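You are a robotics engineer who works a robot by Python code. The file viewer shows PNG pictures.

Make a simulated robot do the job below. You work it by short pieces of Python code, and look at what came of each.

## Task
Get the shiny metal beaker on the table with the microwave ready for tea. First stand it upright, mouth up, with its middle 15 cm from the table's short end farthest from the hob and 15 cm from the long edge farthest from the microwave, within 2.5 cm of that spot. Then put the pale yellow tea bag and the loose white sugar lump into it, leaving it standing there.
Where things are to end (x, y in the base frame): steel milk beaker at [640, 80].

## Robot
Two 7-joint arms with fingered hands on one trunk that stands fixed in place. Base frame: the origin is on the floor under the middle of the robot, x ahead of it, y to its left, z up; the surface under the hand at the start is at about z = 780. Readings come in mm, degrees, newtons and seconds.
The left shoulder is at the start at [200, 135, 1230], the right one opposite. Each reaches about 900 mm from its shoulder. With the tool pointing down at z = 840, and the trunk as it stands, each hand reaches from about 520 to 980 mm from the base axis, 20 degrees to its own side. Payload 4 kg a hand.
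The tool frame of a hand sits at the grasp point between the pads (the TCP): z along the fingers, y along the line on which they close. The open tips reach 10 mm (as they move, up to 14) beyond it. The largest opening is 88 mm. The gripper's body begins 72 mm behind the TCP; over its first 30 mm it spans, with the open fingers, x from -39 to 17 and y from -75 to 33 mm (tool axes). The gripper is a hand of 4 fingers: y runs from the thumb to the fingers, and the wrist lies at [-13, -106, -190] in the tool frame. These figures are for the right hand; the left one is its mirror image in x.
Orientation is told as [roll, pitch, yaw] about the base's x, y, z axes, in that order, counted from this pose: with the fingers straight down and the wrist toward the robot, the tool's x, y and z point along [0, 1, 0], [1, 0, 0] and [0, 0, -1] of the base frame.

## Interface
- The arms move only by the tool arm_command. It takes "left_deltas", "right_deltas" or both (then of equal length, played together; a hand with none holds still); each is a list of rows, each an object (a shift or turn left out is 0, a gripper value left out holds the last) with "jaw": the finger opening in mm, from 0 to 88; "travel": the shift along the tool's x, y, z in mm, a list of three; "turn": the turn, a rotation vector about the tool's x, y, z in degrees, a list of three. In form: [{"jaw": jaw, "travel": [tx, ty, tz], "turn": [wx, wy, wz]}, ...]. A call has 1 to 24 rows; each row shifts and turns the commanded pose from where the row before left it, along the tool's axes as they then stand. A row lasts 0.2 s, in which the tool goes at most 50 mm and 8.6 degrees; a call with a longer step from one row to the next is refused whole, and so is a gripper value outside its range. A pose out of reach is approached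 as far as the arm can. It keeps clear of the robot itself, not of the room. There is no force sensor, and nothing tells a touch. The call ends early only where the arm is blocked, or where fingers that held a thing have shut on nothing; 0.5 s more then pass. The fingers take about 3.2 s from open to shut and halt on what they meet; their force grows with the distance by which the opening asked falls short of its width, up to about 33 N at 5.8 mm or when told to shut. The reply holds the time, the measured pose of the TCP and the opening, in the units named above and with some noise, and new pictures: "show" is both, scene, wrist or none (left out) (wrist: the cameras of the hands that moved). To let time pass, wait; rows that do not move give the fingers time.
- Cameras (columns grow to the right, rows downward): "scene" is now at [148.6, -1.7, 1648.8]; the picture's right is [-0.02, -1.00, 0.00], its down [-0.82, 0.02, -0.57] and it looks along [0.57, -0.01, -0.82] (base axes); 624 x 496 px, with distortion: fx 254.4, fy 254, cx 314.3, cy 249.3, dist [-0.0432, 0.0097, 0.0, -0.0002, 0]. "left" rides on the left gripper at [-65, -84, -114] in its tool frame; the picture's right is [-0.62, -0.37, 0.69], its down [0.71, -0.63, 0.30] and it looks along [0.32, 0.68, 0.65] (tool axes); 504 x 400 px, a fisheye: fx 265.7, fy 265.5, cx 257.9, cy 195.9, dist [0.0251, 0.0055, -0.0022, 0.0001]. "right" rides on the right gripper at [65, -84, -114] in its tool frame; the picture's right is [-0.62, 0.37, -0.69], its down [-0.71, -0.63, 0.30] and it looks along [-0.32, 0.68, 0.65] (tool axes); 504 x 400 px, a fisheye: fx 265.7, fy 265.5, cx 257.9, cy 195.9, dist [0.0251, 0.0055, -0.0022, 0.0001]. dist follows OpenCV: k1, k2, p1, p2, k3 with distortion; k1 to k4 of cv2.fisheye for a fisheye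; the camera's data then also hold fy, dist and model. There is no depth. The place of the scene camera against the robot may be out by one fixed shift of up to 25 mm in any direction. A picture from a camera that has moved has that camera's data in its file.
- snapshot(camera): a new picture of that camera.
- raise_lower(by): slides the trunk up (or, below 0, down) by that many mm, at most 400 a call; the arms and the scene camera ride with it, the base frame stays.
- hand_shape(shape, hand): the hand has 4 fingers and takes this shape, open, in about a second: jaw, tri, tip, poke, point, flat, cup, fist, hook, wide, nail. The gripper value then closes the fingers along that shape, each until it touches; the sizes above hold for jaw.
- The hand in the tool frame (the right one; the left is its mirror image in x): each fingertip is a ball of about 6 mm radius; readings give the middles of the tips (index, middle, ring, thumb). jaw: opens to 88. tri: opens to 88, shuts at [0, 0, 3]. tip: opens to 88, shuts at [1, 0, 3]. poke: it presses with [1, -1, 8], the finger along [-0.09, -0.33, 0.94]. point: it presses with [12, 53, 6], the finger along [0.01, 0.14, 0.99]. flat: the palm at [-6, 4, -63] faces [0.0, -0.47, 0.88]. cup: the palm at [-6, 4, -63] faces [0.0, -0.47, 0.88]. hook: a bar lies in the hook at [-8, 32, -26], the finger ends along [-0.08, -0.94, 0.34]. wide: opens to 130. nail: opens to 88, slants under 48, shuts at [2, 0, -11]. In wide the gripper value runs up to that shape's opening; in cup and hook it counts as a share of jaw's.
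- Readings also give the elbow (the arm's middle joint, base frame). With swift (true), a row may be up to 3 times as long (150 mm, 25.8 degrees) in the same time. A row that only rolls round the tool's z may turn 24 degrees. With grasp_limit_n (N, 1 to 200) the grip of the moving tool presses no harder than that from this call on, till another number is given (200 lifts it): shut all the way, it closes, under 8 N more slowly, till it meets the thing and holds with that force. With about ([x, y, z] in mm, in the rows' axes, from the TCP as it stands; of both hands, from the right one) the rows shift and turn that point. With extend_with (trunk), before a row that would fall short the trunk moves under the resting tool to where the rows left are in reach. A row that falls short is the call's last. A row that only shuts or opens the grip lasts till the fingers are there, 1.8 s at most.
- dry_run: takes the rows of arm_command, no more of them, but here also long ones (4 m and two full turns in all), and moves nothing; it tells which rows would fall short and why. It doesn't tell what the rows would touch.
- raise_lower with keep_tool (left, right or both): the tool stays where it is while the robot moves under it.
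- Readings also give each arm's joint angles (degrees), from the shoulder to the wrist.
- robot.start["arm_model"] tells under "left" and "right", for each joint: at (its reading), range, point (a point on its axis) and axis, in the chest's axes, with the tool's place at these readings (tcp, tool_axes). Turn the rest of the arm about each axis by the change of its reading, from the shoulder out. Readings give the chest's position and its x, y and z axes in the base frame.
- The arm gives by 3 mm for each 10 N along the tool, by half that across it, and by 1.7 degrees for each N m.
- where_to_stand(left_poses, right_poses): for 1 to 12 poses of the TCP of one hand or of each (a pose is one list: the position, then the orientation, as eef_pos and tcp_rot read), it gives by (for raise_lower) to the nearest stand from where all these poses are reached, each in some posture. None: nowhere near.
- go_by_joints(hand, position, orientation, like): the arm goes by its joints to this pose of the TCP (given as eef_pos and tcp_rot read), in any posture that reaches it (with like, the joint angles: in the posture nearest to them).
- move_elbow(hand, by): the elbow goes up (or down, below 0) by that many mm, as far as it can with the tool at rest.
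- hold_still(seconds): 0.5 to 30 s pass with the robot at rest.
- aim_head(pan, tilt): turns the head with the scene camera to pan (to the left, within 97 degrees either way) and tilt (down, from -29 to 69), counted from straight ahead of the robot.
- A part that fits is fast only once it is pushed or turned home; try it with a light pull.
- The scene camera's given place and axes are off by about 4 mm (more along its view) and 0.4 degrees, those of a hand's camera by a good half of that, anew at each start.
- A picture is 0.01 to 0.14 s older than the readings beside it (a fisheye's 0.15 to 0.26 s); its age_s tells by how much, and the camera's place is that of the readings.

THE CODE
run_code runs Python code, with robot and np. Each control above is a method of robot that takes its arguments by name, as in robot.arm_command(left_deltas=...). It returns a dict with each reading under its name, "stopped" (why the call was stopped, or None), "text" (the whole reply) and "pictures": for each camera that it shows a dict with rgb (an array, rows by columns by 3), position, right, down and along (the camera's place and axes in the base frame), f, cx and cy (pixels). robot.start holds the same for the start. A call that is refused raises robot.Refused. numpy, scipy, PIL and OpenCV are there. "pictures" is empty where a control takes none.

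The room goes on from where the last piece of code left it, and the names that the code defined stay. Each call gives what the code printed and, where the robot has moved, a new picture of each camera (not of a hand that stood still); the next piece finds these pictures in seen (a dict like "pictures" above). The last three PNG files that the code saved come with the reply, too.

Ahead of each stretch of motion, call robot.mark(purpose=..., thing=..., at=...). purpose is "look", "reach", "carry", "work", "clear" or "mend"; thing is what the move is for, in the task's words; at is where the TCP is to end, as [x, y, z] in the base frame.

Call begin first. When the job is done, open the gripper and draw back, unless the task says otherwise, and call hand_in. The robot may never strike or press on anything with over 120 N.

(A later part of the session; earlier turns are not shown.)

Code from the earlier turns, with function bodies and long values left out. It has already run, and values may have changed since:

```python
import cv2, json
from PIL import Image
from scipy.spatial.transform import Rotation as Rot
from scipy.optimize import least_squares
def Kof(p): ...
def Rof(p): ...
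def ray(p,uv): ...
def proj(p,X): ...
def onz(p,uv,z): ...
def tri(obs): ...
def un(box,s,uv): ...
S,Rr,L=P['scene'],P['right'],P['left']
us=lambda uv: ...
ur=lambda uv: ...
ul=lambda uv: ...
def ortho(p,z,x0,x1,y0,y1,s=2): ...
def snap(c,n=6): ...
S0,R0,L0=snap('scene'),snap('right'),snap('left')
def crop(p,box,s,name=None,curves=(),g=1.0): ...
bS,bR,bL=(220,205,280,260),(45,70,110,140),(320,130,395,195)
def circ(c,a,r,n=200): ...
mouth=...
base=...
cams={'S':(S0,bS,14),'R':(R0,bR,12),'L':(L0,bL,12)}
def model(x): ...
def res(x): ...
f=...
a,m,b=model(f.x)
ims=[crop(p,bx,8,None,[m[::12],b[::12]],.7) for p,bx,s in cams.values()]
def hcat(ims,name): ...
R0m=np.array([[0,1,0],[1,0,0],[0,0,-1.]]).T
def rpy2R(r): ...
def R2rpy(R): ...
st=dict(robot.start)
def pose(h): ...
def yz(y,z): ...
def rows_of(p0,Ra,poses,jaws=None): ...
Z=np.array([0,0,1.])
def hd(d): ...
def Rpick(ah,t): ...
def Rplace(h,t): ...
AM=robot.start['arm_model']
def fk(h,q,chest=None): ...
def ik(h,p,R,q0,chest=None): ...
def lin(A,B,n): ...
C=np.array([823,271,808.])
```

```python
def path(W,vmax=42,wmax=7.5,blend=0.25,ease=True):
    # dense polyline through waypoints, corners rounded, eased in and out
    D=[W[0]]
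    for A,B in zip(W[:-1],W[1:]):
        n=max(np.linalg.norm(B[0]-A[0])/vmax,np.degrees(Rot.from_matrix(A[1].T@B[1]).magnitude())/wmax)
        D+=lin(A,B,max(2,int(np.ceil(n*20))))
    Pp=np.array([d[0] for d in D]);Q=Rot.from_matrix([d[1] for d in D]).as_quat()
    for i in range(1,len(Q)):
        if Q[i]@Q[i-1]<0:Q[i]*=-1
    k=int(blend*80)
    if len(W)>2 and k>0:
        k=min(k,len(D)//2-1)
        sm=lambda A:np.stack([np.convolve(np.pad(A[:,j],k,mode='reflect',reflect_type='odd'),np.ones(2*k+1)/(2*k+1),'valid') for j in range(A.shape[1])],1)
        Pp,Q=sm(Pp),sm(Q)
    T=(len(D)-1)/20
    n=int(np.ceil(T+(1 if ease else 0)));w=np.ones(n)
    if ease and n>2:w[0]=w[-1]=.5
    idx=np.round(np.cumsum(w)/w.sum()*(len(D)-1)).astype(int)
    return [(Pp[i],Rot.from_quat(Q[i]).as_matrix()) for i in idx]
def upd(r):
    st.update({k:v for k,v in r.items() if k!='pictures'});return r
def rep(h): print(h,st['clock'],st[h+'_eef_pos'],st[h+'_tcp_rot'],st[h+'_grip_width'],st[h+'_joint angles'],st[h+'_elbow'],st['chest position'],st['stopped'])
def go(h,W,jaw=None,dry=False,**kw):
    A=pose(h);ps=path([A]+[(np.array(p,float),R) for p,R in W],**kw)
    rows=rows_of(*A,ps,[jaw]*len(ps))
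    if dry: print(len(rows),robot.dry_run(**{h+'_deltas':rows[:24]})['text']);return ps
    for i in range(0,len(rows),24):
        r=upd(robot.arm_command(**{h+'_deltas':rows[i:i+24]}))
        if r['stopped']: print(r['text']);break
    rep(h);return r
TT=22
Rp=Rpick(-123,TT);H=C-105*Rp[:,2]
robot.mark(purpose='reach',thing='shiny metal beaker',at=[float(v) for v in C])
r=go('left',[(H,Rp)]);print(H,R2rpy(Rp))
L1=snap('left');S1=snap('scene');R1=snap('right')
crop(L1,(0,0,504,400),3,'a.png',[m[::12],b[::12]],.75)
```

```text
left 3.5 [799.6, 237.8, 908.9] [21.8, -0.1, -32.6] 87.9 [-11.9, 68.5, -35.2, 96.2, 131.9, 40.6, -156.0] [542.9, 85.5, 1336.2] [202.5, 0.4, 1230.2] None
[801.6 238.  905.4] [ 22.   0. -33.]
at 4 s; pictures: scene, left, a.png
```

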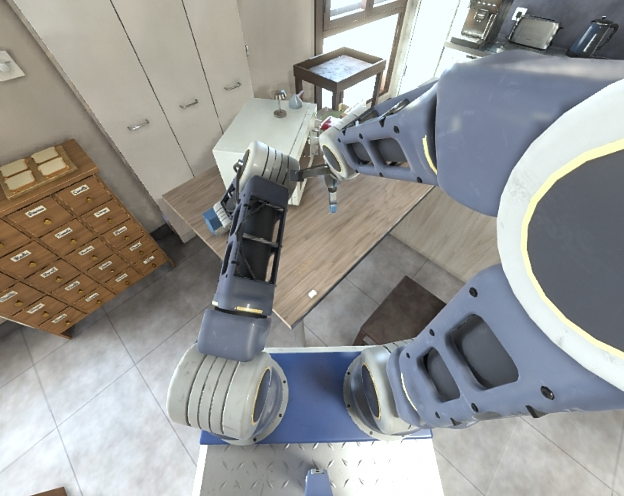

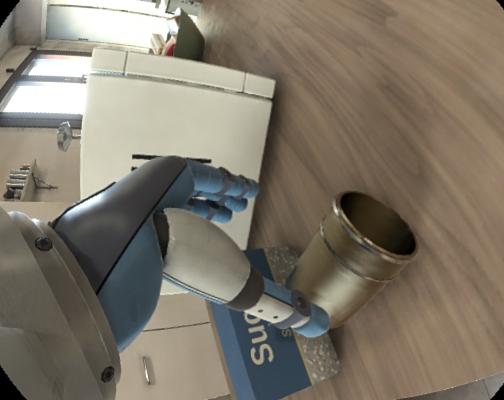

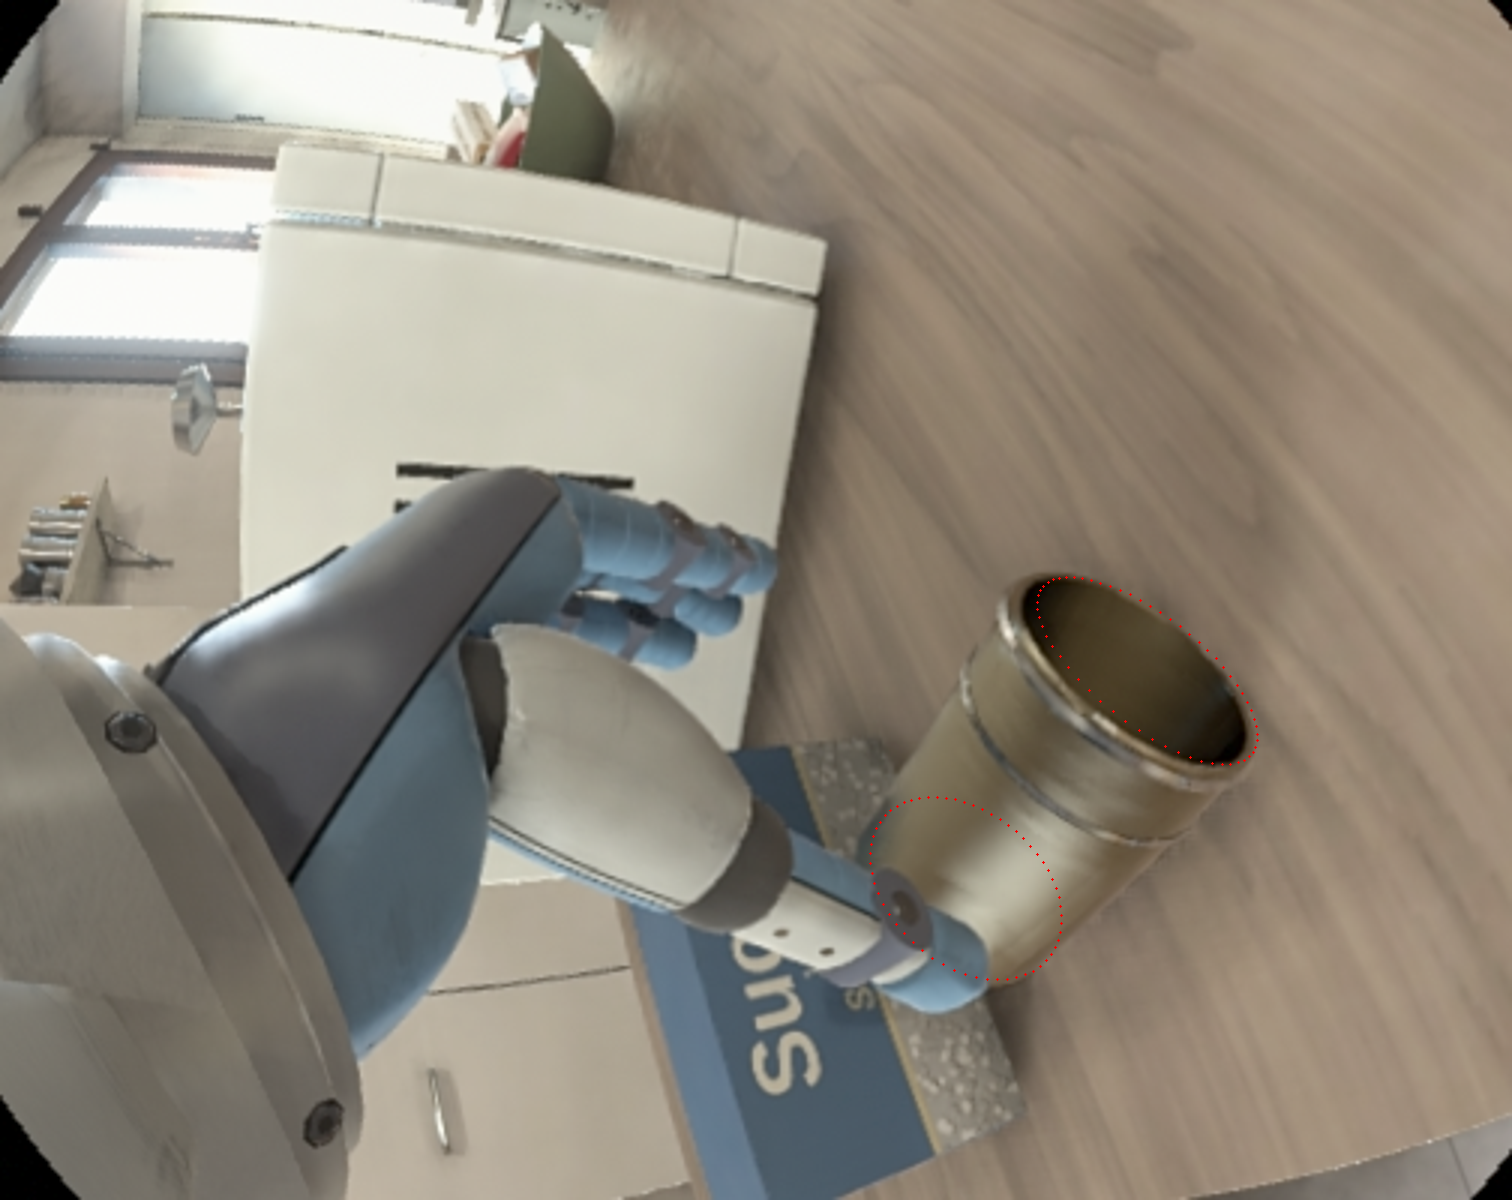

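```python
rr=upd(robot.snapshot(camera='left'));print(rr['text'])
print(L1['position'],pose('left')[0]+pose('left')[1]@[-65,-84,-114])
crop(L1,(270,175,430,345),6,'a.png',g=.7)
def patch(p,z,x0,x1,y0,y1):
    X,Y=np.meshgrid(np.arange(x0,x1,1.),np.arange(y0,y1,1.));uv=proj(p,np.stack([X.ravel(),Y.ravel(),np.full(X.size,z)],1)).astype(np.float32).reshape(X.shape+(2,))
    g=cv2.remap(p['rgb'][...,0].astype(np.float32),uv[...,0],uv[...,1],cv2.INTER_CUBIC);return cv2.GaussianBlur(g,(0,0),1.5)-cv2.GaussianBlur(g,(0,0),8)
for z in range(764,786,2):
    o=[]
    for p in (L0,R0):
        r=cv2.matchTemplate(patch(p,z,780,960,0,170),patch(L1,z,780,960,0,170)[15:-15,15:-15],cv2.TM_CCOEFF_NORMED);o+=[r.max().round(2),np.array(np.unravel_index(r.argmax(),r.shape))[::-1]-15]
    print(z,*o)
crop(R1,(0,0,200,200),5,'b.png',g=.7)
```

```text
taken
[675.1 197.7 988.6] [673.4 196.6 990.5]
764 0.81 [-4  6] 0.78 [-10   6]
766 0.83 [-4  6] 0.81 [-10   5]
768 0.84 [-3  5] 0.82 [-9  3]
770 0.83 [-3  5] 0.82 [-9  2]
772 0.82 [-3  5] 0.81 [-8  1]
774 0.8 [-3  4] 0.79 [-7 -1]
776 0.78 [-2  3] 0.77 [-7 -2]
778 0.76 [-2  3] 0.75 [-7 -3]
780 0.72 [-2  3] 0.72 [-6 -5]
782 0.67 [-2  2] 0.68 [-6 -6]
784 0.62 [-2  2] 0.62 [-5 -8]
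at 4 s; pictures: a.png, b.png
```

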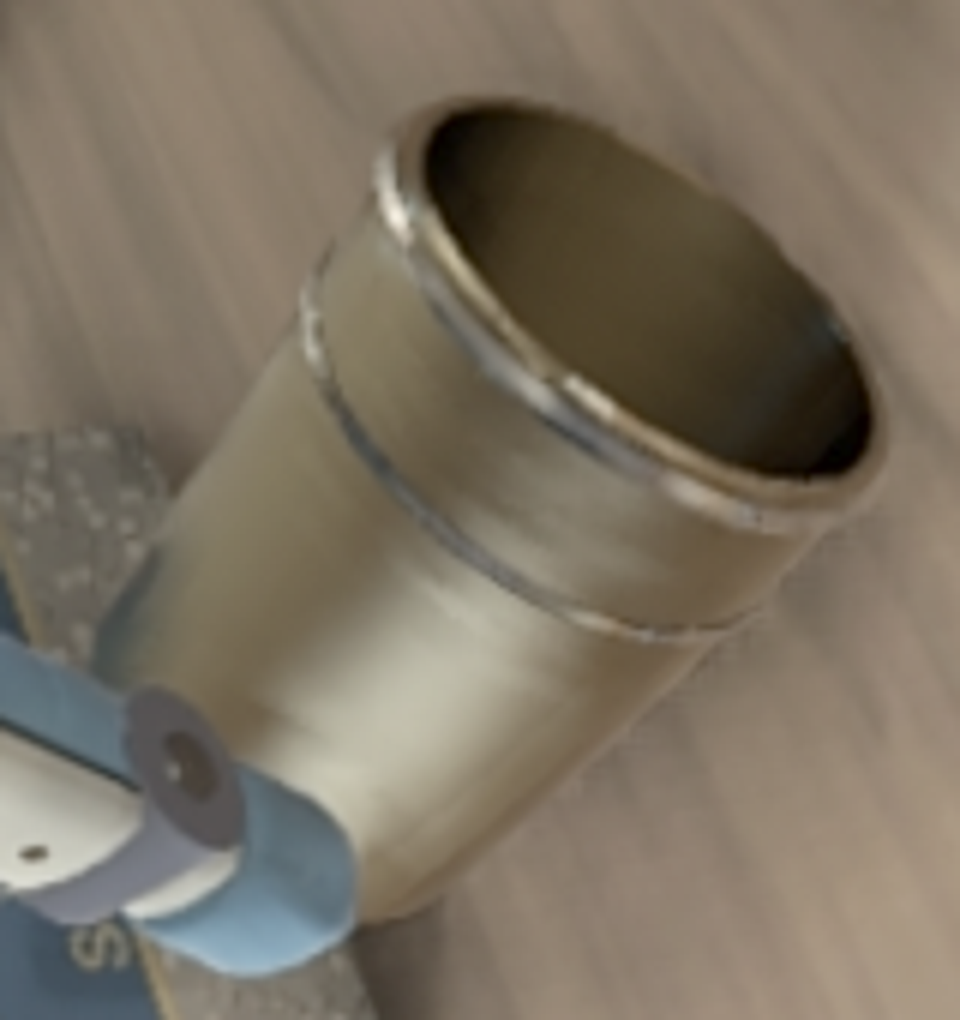

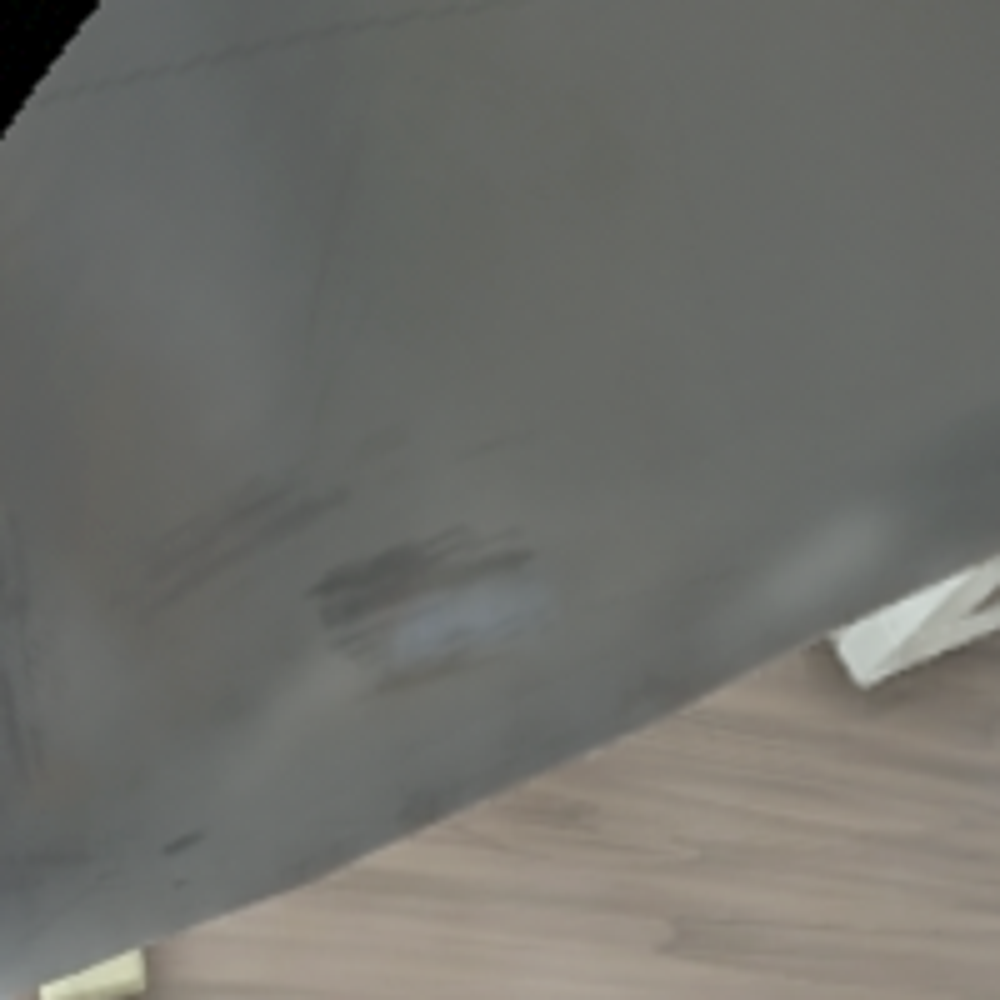

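```python
print('right cam shift',R1['position']-R0['position'],st['right_eef_pos'],st['right_tcp_rot'])
mouth['N']=[(425,160),(440,122),(480,106),(560,115),(650,155),(750,228),(830,320),(870,405),(855,460),(805,478),(730,460),(650,418),(560,355),(490,280),(440,210)]
base['N']=[(92,660),(365,922),(405,915),(440,890)]
cams['N']=(L1,(270,175,430,345),6)
sil=[(290,335),(230,420),(170,510),(120,595),(690,665),(600,755),(520,820)]
def res2(x):
    r=res(x);r[-2:]=list(x[14:16]*1.0)
    a,m,b=model(x)
    for o in sil:
        d=ray(L1,un((270,175),6,o));n=np.cross(d,a);n/=np.linalg.norm(n);r.append(abs((x[:3]-L1['position'])@n)-x[6])
    return r
f2=least_squares(res2,np.r_[f.x,0,0],diff_step=1e-3,x_scale=[1,1,1,.02,.02,1,1,1]+[.5]*8)
print(f2.x,np.degrees(f2.x[3:5]),f2.cost,f2.fun[-7:])
a,m,b=model(f2.x);print(a*100,f2.x[:3]-a*f2.x[7]/2,f2.x[:3]-a*f2.x[7])
crop(L1,(270,175,430,345),6,'a.png',[m[::8],b[::8]],g=.7)
```

```text
right cam shift [-0.1 -0.4  0.3] [583.4, -45.0, 1251.7] [0.0, 0.2, 0.1]
[795.2 227.4 810.3  -2.1  -0.   35.7  37.7 101.2   1.6   0.4  -1.    1.5  -0.4   0.8  -1.    0.6] [-122.7   -1.4] 4.770745360832797 [ 0.   0.5  0.5 -0.7  0.2  0.4 -0.6]
[-54.  -84.1  -2.5] [822.5 270.  811.5] [849.8 312.6 812.8]
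at 4 s; pictures: a.png
```

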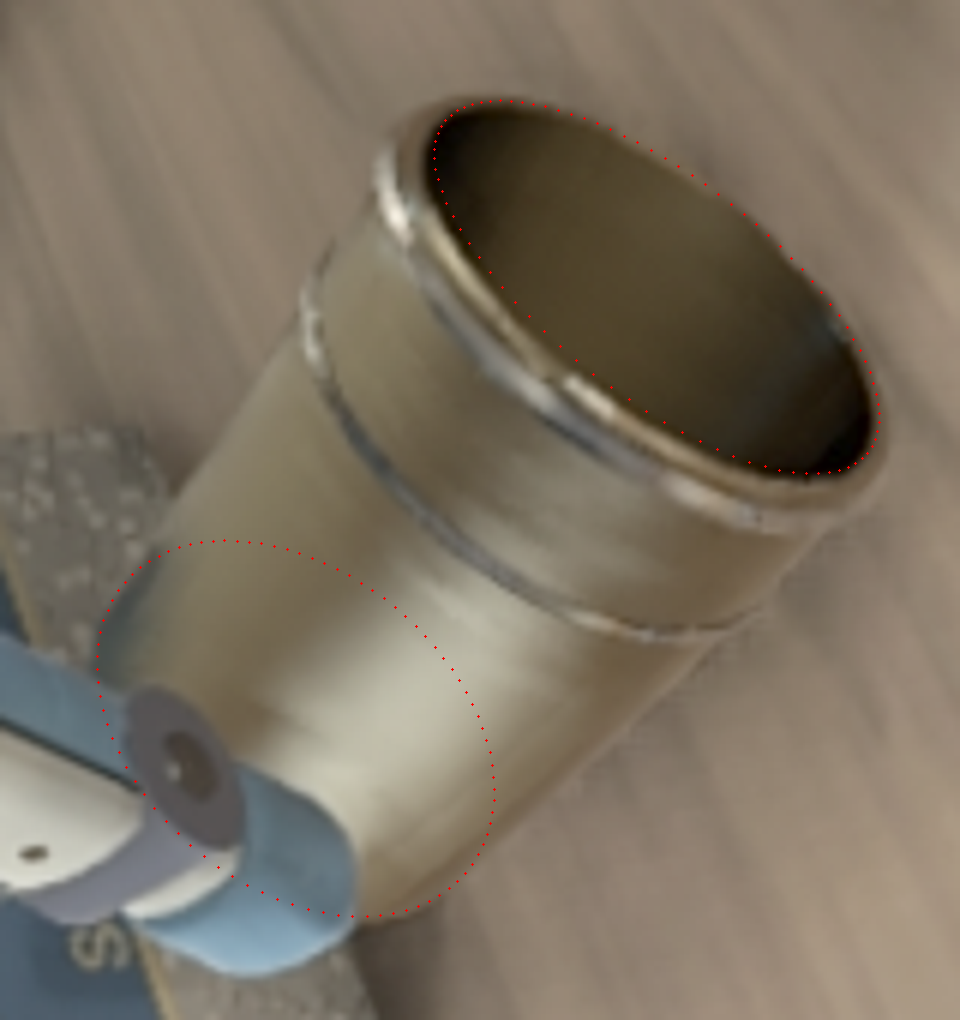

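```python
for tp in ([520,-170,1030],[500,-150,960]):
    ps=go('right',[(np.array([575,-110,1240]),rpy2R([0,0,10])),(np.array(tp),rpy2R([0,0,45]))],dry=True)
    q=np.array(st['right_joint angles'])
    for p,R in ps+lin(ps[-1],(np.array([547,2,780.]),ps[-1][1]),4):
        q,e=ik('right',p,R,q);print(p,q,round(e,1),fk('right',q)[2][[3,5]].ravel(),p+R@[65,-84,-114])
```

```text
8 every row is in reach
right fingertips at the last pose, as now bent (base frame): [[550.0, -131.0, 1029.0], [560.0, -140.0, 1028.0], [570.0, -150.0, 1031.0], [483.0, -204.0, 1030.0]]
[ 580.8  -65.3 1248. ] [-12.2  -6.2  -1.5 131.6 -14.6  18.5  19.7] 0.0 [ 199.2 -136.2 1592.9  476.3  -83.7 1438.1] [ 493.6   -5.1 1362.2]
[ 574.5  -99.8 1234.1] [-23.8  -6.7 -21.1 134.6   7.8  15.2 -14.3] 0.0 [ 199.  -150.2 1592.6  472.3 -129.5 1424. ] [ 481.   -49.4 1348.2]
[ 565.8 -119.9 1204.9] [-35.7  -4.7 -39.6 138.2  41.7  13.8 -58.5] 0.1 [ 213.5 -154.7 1592.2  467.4 -160.9 1394.7] [ 467.3  -80.3 1318.9]
[ 555.6 -131.1 1166.1] [ -30.7    1.8  -41.7  142.    78.7   20.7 -104.9] 0.0 [ 246.9 -136.1 1590.   462.5 -183.1 1355.9] [ 453.3 -102.9 1280.1]
[ 545.5 -142.2 1127.2] [ -25.    10.5  -42.9  144.5   92.5   32.  -128.9] 0.0 [ 294.8 -118.8 1580.2  458.7 -204.4 1316.9] [ 440.5 -125.7 1241.2]
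[ 535.3 -153.3 1088.3] [ -18.6   20.2  -42.2  145.6   97.7   43.  -144.6] 0.0 [ 350.7 -110.5 1559.7  456.1 -224.9 1278. ] [ 429.2 -148.8 1202.3]
[ 525.1 -164.4 1049.4] [ -12.4   29.9  -40.3  145.3   99.6   52.  -157.2] 0.0 [ 405.2 -114.5 1529.3  454.4 -244.4 1239.1] [ 419.1 -171.9 1163.4]
[ 520. -170. 1030.] [  -9.6   34.6  -39.2  144.6   99.9   55.5 -162.8] 0.0 [ 429.9 -120.  1511.2  454.  -253.9 1219.7] [ 414.6 -183.4 1144. ]
[ 526.8 -127.   967.5] [ -13.6   47.1  -32.3  144.5  118.2   60.2 -171.5] 0.0 [ 483.   -86.8 1453.2  460.7 -210.9 1157.2] [ 421.4 -140.4 1081.5]
[533.5 -84.  905. ] [ -22.    60.4  -29.   140.7  132.6   66.6 -172. ] 0.0 [ 513.1  -28.3 1381.   467.5 -167.9 1094.7] [ 428.1  -97.4 1019. ]
[540.2 -41.  842.5] [ -26.4   70.2  -22.5  133.6  144.    66.6 -172. ] 0.0 [ 521.4    8.2 1321.3  474.2 -124.9 1032.2] [434.9 -54.4 956.5]
[547.   2. 780.] [ -29.9   78.7  -16.9  124.   152.8   63.7 -171.6] 0.0 [ 518.7   35.8 1266.7  481.   -81.9  969.7] [441.6 -11.4 894. ]
10 right hand would fall short: row 6, 7, 8, 9, 10 (row 6: joint 4 at its end (1 is at the shoulder); short by 38.0 mm and 4.0 degrees; the last pose is in reach with the trunk moved by 50.0 mm; with extend_with the robot looks for a place from which the rows are in reach)
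right fingertips at the last pose, as now bent (base frame): [[530.0, -111.0, 959.0], [540.0, -120.0, 958.0], [550.0, -130.0, 961.0], [463.0, -184.0, 960.0]]
[ 580.8  -65.3 1248. ] [-12.2  -6.2  -1.5 131.6 -14.6  18.5  19.7] 0.0 [ 199.2 -136.2 1592.9  476.3  -83.7 1438.1] [ 493.6   -5.1 1362.2]
[ 574.8  -97.4 1235. ] [-22.5  -6.7 -19.2 134.5   5.7  15.2 -11.2] 0.0 [ 198.7 -148.9 1592.6  472.3 -126.1 1424.9] [ 481.9  -46.1 1349.1]
[ 566.4 -114.1 1207.6] [-37.4  -5.4 -39.  138.2  32.4  12.2 -46.3] 0.0 [ 210.6 -156.7 1592.1  466.7 -152.  1397.4] [ 469.1  -71.4 1321.6]
[ 556.2 -120.  1170. ] [-34.6   0.1 -41.5 142.5  78.2  15.5 -98.7] 0.1 [ 238.  -138.9 1591.   460.1 -166.1 1359.8] [ 455.8  -85.5 1284. ]
[ 546.1 -125.4 1132. ] [ -31.9    7.9  -44.1  146.    99.3   25.4 -126.7] 0.0 [ 278.6 -116.7 1584.1  454.  -179.3 1321.7] [ 443.1  -99.3 1246. ]
[ 535.9 -130.9 1094. ] [ -31.3   19.   -49.   147.   104.7   38.8 -138.7] 6.1 [ 335.2  -85.8 1563.6  455.6 -193.9 1285.6] [ 431.1 -113.4 1208. ]
[ 525.7 -136.3 1056. ] [ -31.8   33.6  -54.8  147.   107.3   55.1 -146.6] 11.5 [ 401.2  -46.3 1519.4  457.  -208.9 1247.5] [ 419.9 -127.5 1170. ]
[ 515.5 -141.7 1018. ] [ -31.6   49.2  -58.1  147.   110.8   71.7 -153.7] 11.4 [ 460.7  -12.1 1451.6  452.5 -221.7 1207.7] [ 409.3 -141.7 1132. ]
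[ 505.4 -147.1  980. ] [ -29.8   61.7  -57.2  147.   114.9   83.5 -161.3] 5.9 [ 500.     0.8 1384.2  442.2 -231.1 1168.7] [ 399.5 -156.  1094. ]
[ 500. -150.  960.] [ -28.4   66.4  -55.2  147.   117.    87.2 -165.8] 1.0 [ 513.4   -0.7 1356.2  435.  -234.4 1149.4] [ 394.6 -163.4 1074. ]
[ 511.8 -112.   915. ] [ -32.4   70.8  -46.   144.2  129.1   84.7 -164.1] 0.0 [ 509.9   29.5 1325.2  445.7 -195.9 1104.7] [ 406.4 -125.4 1029. ]
[523.5 -74.  870. ] [ -36.    75.   -38.1  139.1  139.1   80.7 -162. ] 0.0 [ 502.3   55.5 1296.2  457.5 -157.9 1059.7] [418.1 -87.4 984. ]
[535.2 -36.  825. ] [ -39.    79.1  -31.8  132.3  147.1   75.7 -160. ] 0.0 [ 492.8   76.7 1268.3  469.2 -119.9 1014.7] [429.9 -49.4 939. ]
[547.   2. 780.] [ -41.6   83.4  -26.9  124.   153.3   69.9 -158.3] 0.0 [ 482.8   92.9 1239.8  481.   -81.9  969.7] [441.6 -11.4 894. ]
at 4 s; pictures: scene
```

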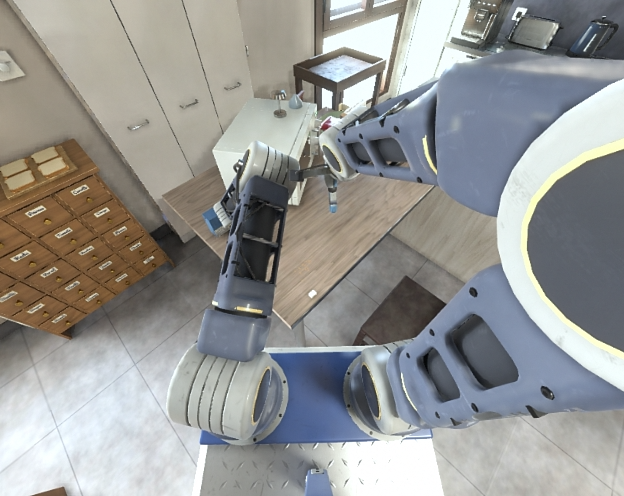

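```python
robot.mark(purpose='clear',thing='room for the left arm to reach the beaker',at=[560,-170,1180])
go('right',[([560,-170,1180],rpy2R([0,0,25]))])
rep('left')
Cb=np.array([822.5,270,811.5]);Rp=Rpick(-122.7,TT);G=Cb+5*hd(-122.7)-5*Z
robot.mark(purpose='reach',thing='shiny metal beaker',at=[float(v) for v in G])
go('left',[(G-60*Rp[:,2],Rp),(G,Rp)],vmax=20);print(G)
L2=snap('left');crop(L2,(100,60,504,400),3,'a.png',[m[::12],b[::12]],.75)
```

```text
right 5.9 [557.7, -169.4, 1183.1] [0.2, -0.2, 24.7] 87.6 [-36.6, 1.3, -55.9, 138.2, 66.5, 28.4, -100.7] [243.4, -141.4, 1588.9] [201.9, 0.7, 1230.5] None
left 5.9 [799.6, 237.7, 908.8] [21.8, 0.0, -32.6] 87.9 [-11.9, 68.5, -35.2, 96.2, 131.9, 40.6, -156.0] [542.9, 85.5, 1336.2] [201.9, 0.7, 1230.5] None
left 7.6 [820.9, 264.2, 807.8] [22.0, -0.1, -33.1] 87.9 [-6.3, 84.6, -33.8, 79.4, 136.4, 40.6, -156.3] [563.0, 115.1, 1235.6] [201.7, 0.7, 1230.7] None
[819.8 265.8 806.5]
at 8 s; pictures: scene, right, left, a.png
```

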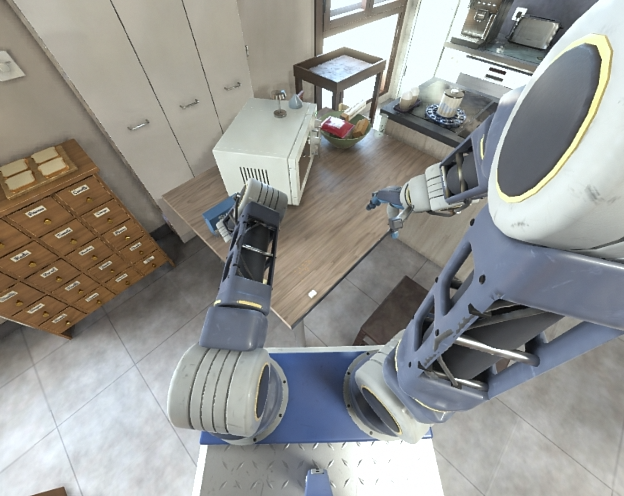

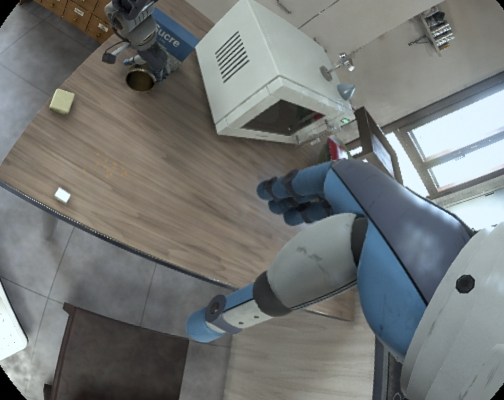

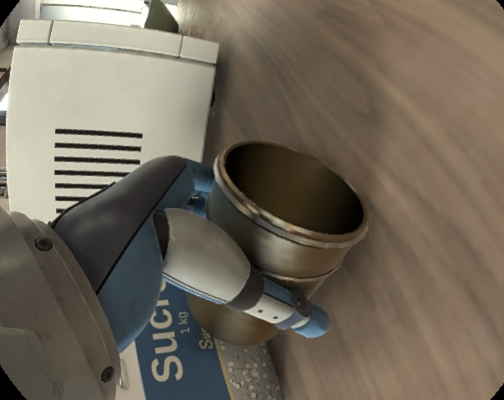

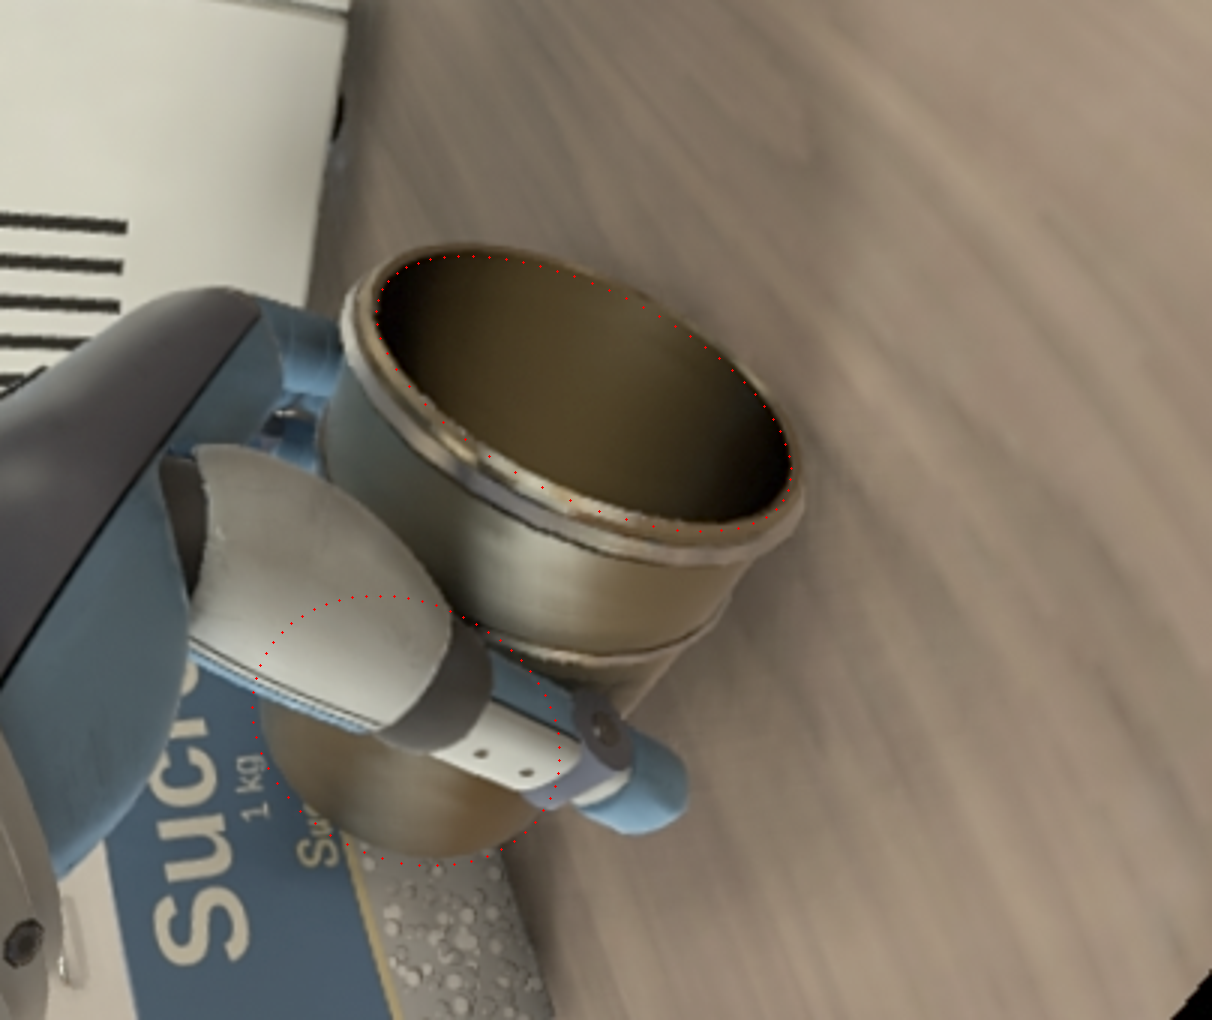

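```python
r=upd(robot.arm_command(left_deltas=[{'jaw':0}],grasp_limit_n=25));print(r['text'])
L3=snap('left');crop(L3,(170,120,390,360),5,'a.png',[m[::12],b[::12]],.75)
R3=snap('right');crop(R3,(90,0,210,110),8,'b.png',g=.7)
```

```text
clock: 9.3
left_eef_pos: [821.0, 264.1, 807.9]
left_tcp_rot: [22.0, -0.3, -33.1]
left_grip_width: 73.8
left_shape: jaw
left_fingertips: [[-4.5, 43.1, 4.5], [8.7, 36.6, 3.5], [23.5, 39.4, 0.1], [0.5, -45.6, 3.3]]
left_joint angles: [-6.2, 84.5, -33.8, 79.4, 136.3, 40.7, -156.2]
left_elbow: [563.0, 115.1, 1235.6]
right_eef_pos: [557.7, -169.5, 1183.0]
right_tcp_rot: [0.2, -0.2, 24.7]
right_grip_width: 87.6
right_shape: jaw
right_fingertips: [[4.9, 49.3, 2.0], [-9.0, 49.7, 2.9], [-23.2, 50.4, 0.3], [0.5, -49.6, 0.0]]
right_joint angles: [-36.5, 1.4, -55.9, 138.2, 66.6, 28.5, -100.8]
right_elbow: [243.4, -141.4, 1588.9]
left joints allow a turn about the tool's z of: [80.0, -20.0]
trunk travel left (down, up): [-685.0, 85.0]
chest position: [201.7, 0.7, 1230.6]
chest axes: [[1.0, 0.0, -0.0014], [0.0, 1.0, 0.0], [0.0014, 0.0, 1.0]]
head pan, tilt: [-1.3, 55.2]
at 9 s; pictures: scene, left, a.png, b.png
```

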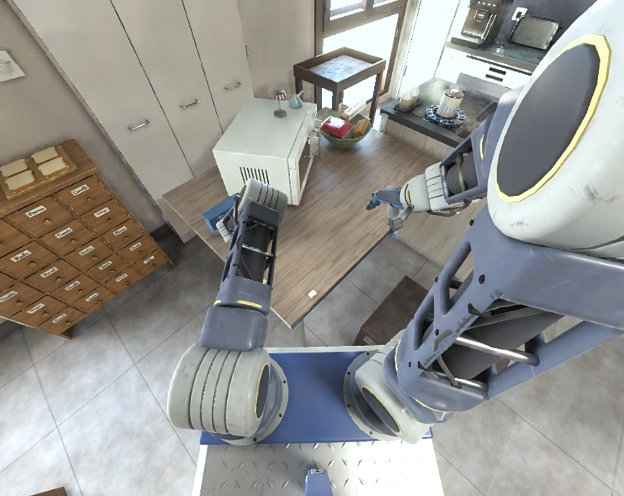

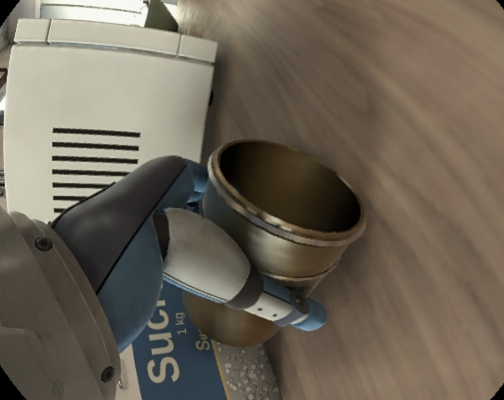

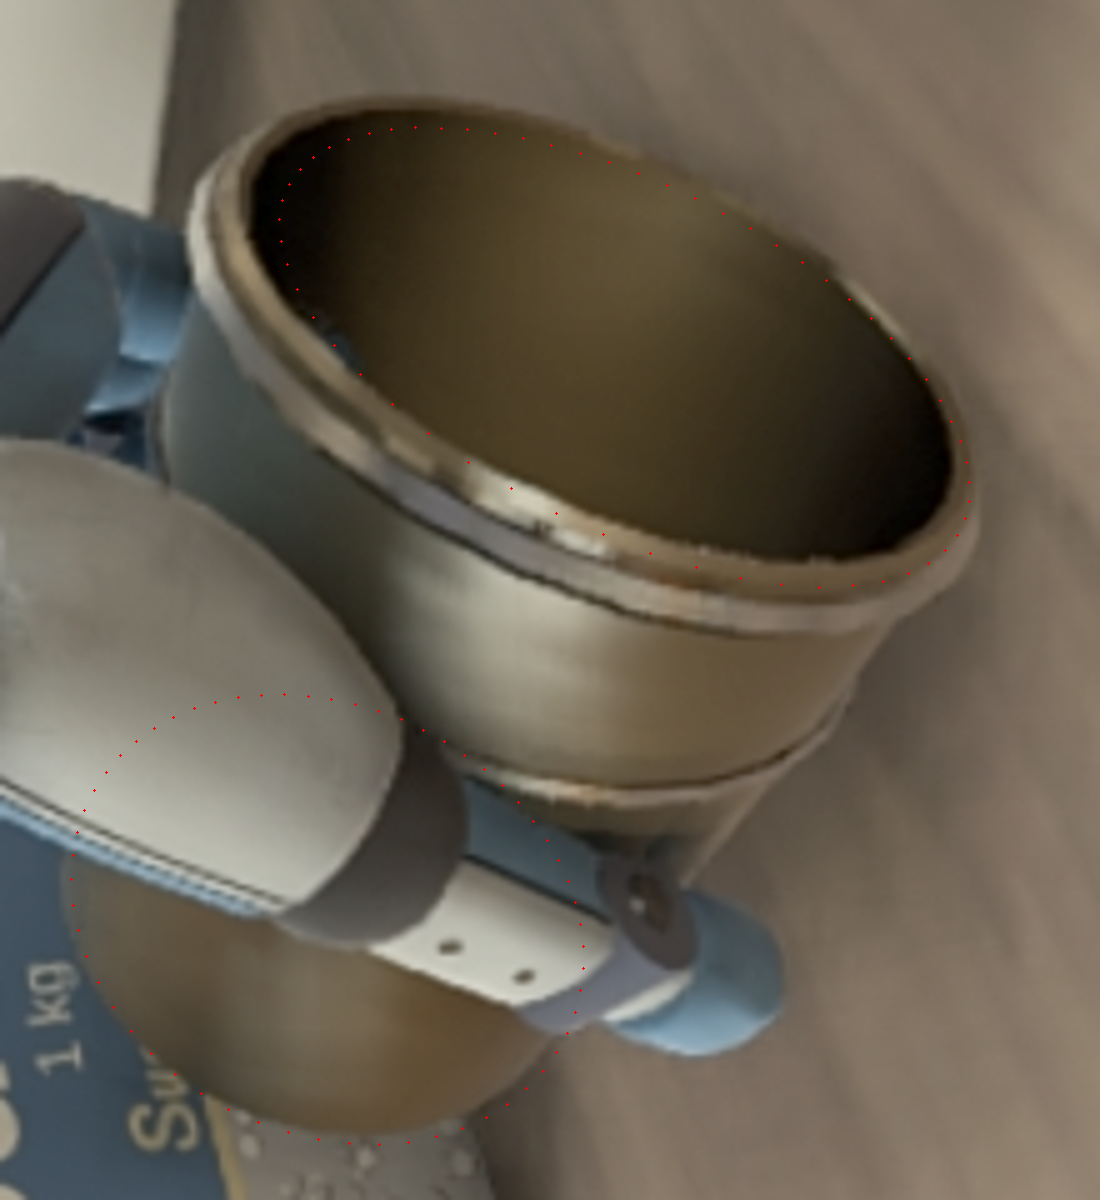

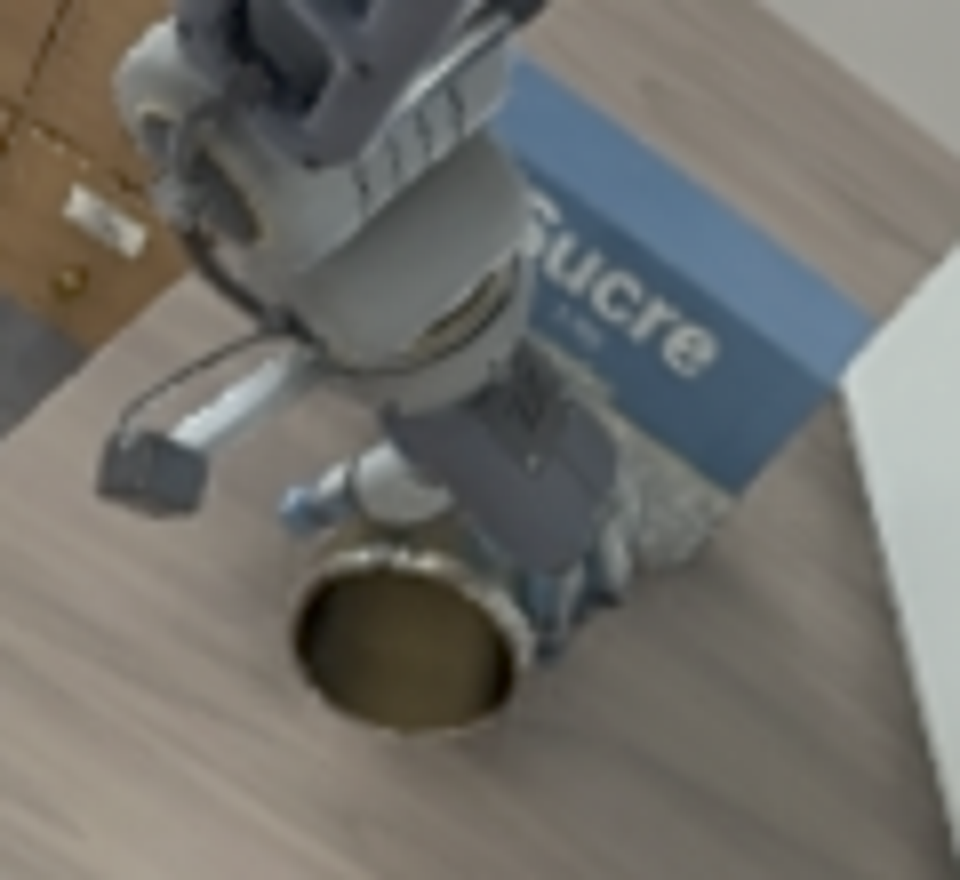

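```python
pg,Rg=pose('left');Rpl=Rplace(-105,TT)
W=[(pg+[-8,-10,55],Rg),([660,100,895],Rpl),([640,78,858],Rpl)]
d=robot.dry_run(left_deltas=rows_of(pg,Rg,path([(pg,Rg)]+[(np.array(p,float),R) for p,R in W],vmax=30,wmax=7)));print(d['text'])
if 'every row' in d['text']:
    robot.mark(purpose='carry',thing='shiny metal beaker',at=[640,78,828])
    go('left',W,vmax=30,wmax=7);print(st['left_fingertips'])
    L4=snap('left');crop(L4,(170,120,390,360),5,'a.png',g=.75)
    R4=snap('right');crop(R4,(0,40,180,220),6,'b.png',g=.7)
    S4=snap('scene');crop(S4,(220,200,360,340),6,'c.png')
```

```text
every row is in reach
left fingertips at the last pose, as now bent (base frame): [[681.0, 63.0, 856.0], [676.0, 70.0, 845.0], [680.0, 77.0, 833.0], [596.0, 88.0, 853.0]]
left 13.4 [642.3, 79.0, 856.9] [-67.6, 0.0, -14.9] 72.4 [14.0, 83.5, -7.7, 94.7, 98.8, 79.6, -100.9] [549.1, 224.2, 1232.1] [201.7, 0.6, 1229.0] None
[[-5.3, 42.0, 4.2], [10.3, 35.8, 3.5], [24.0, 38.4, 0.3], [0.2, -42.7, 2.8]]
at 13 s; pictures: scene, left, a.png, b.png, c.png
```

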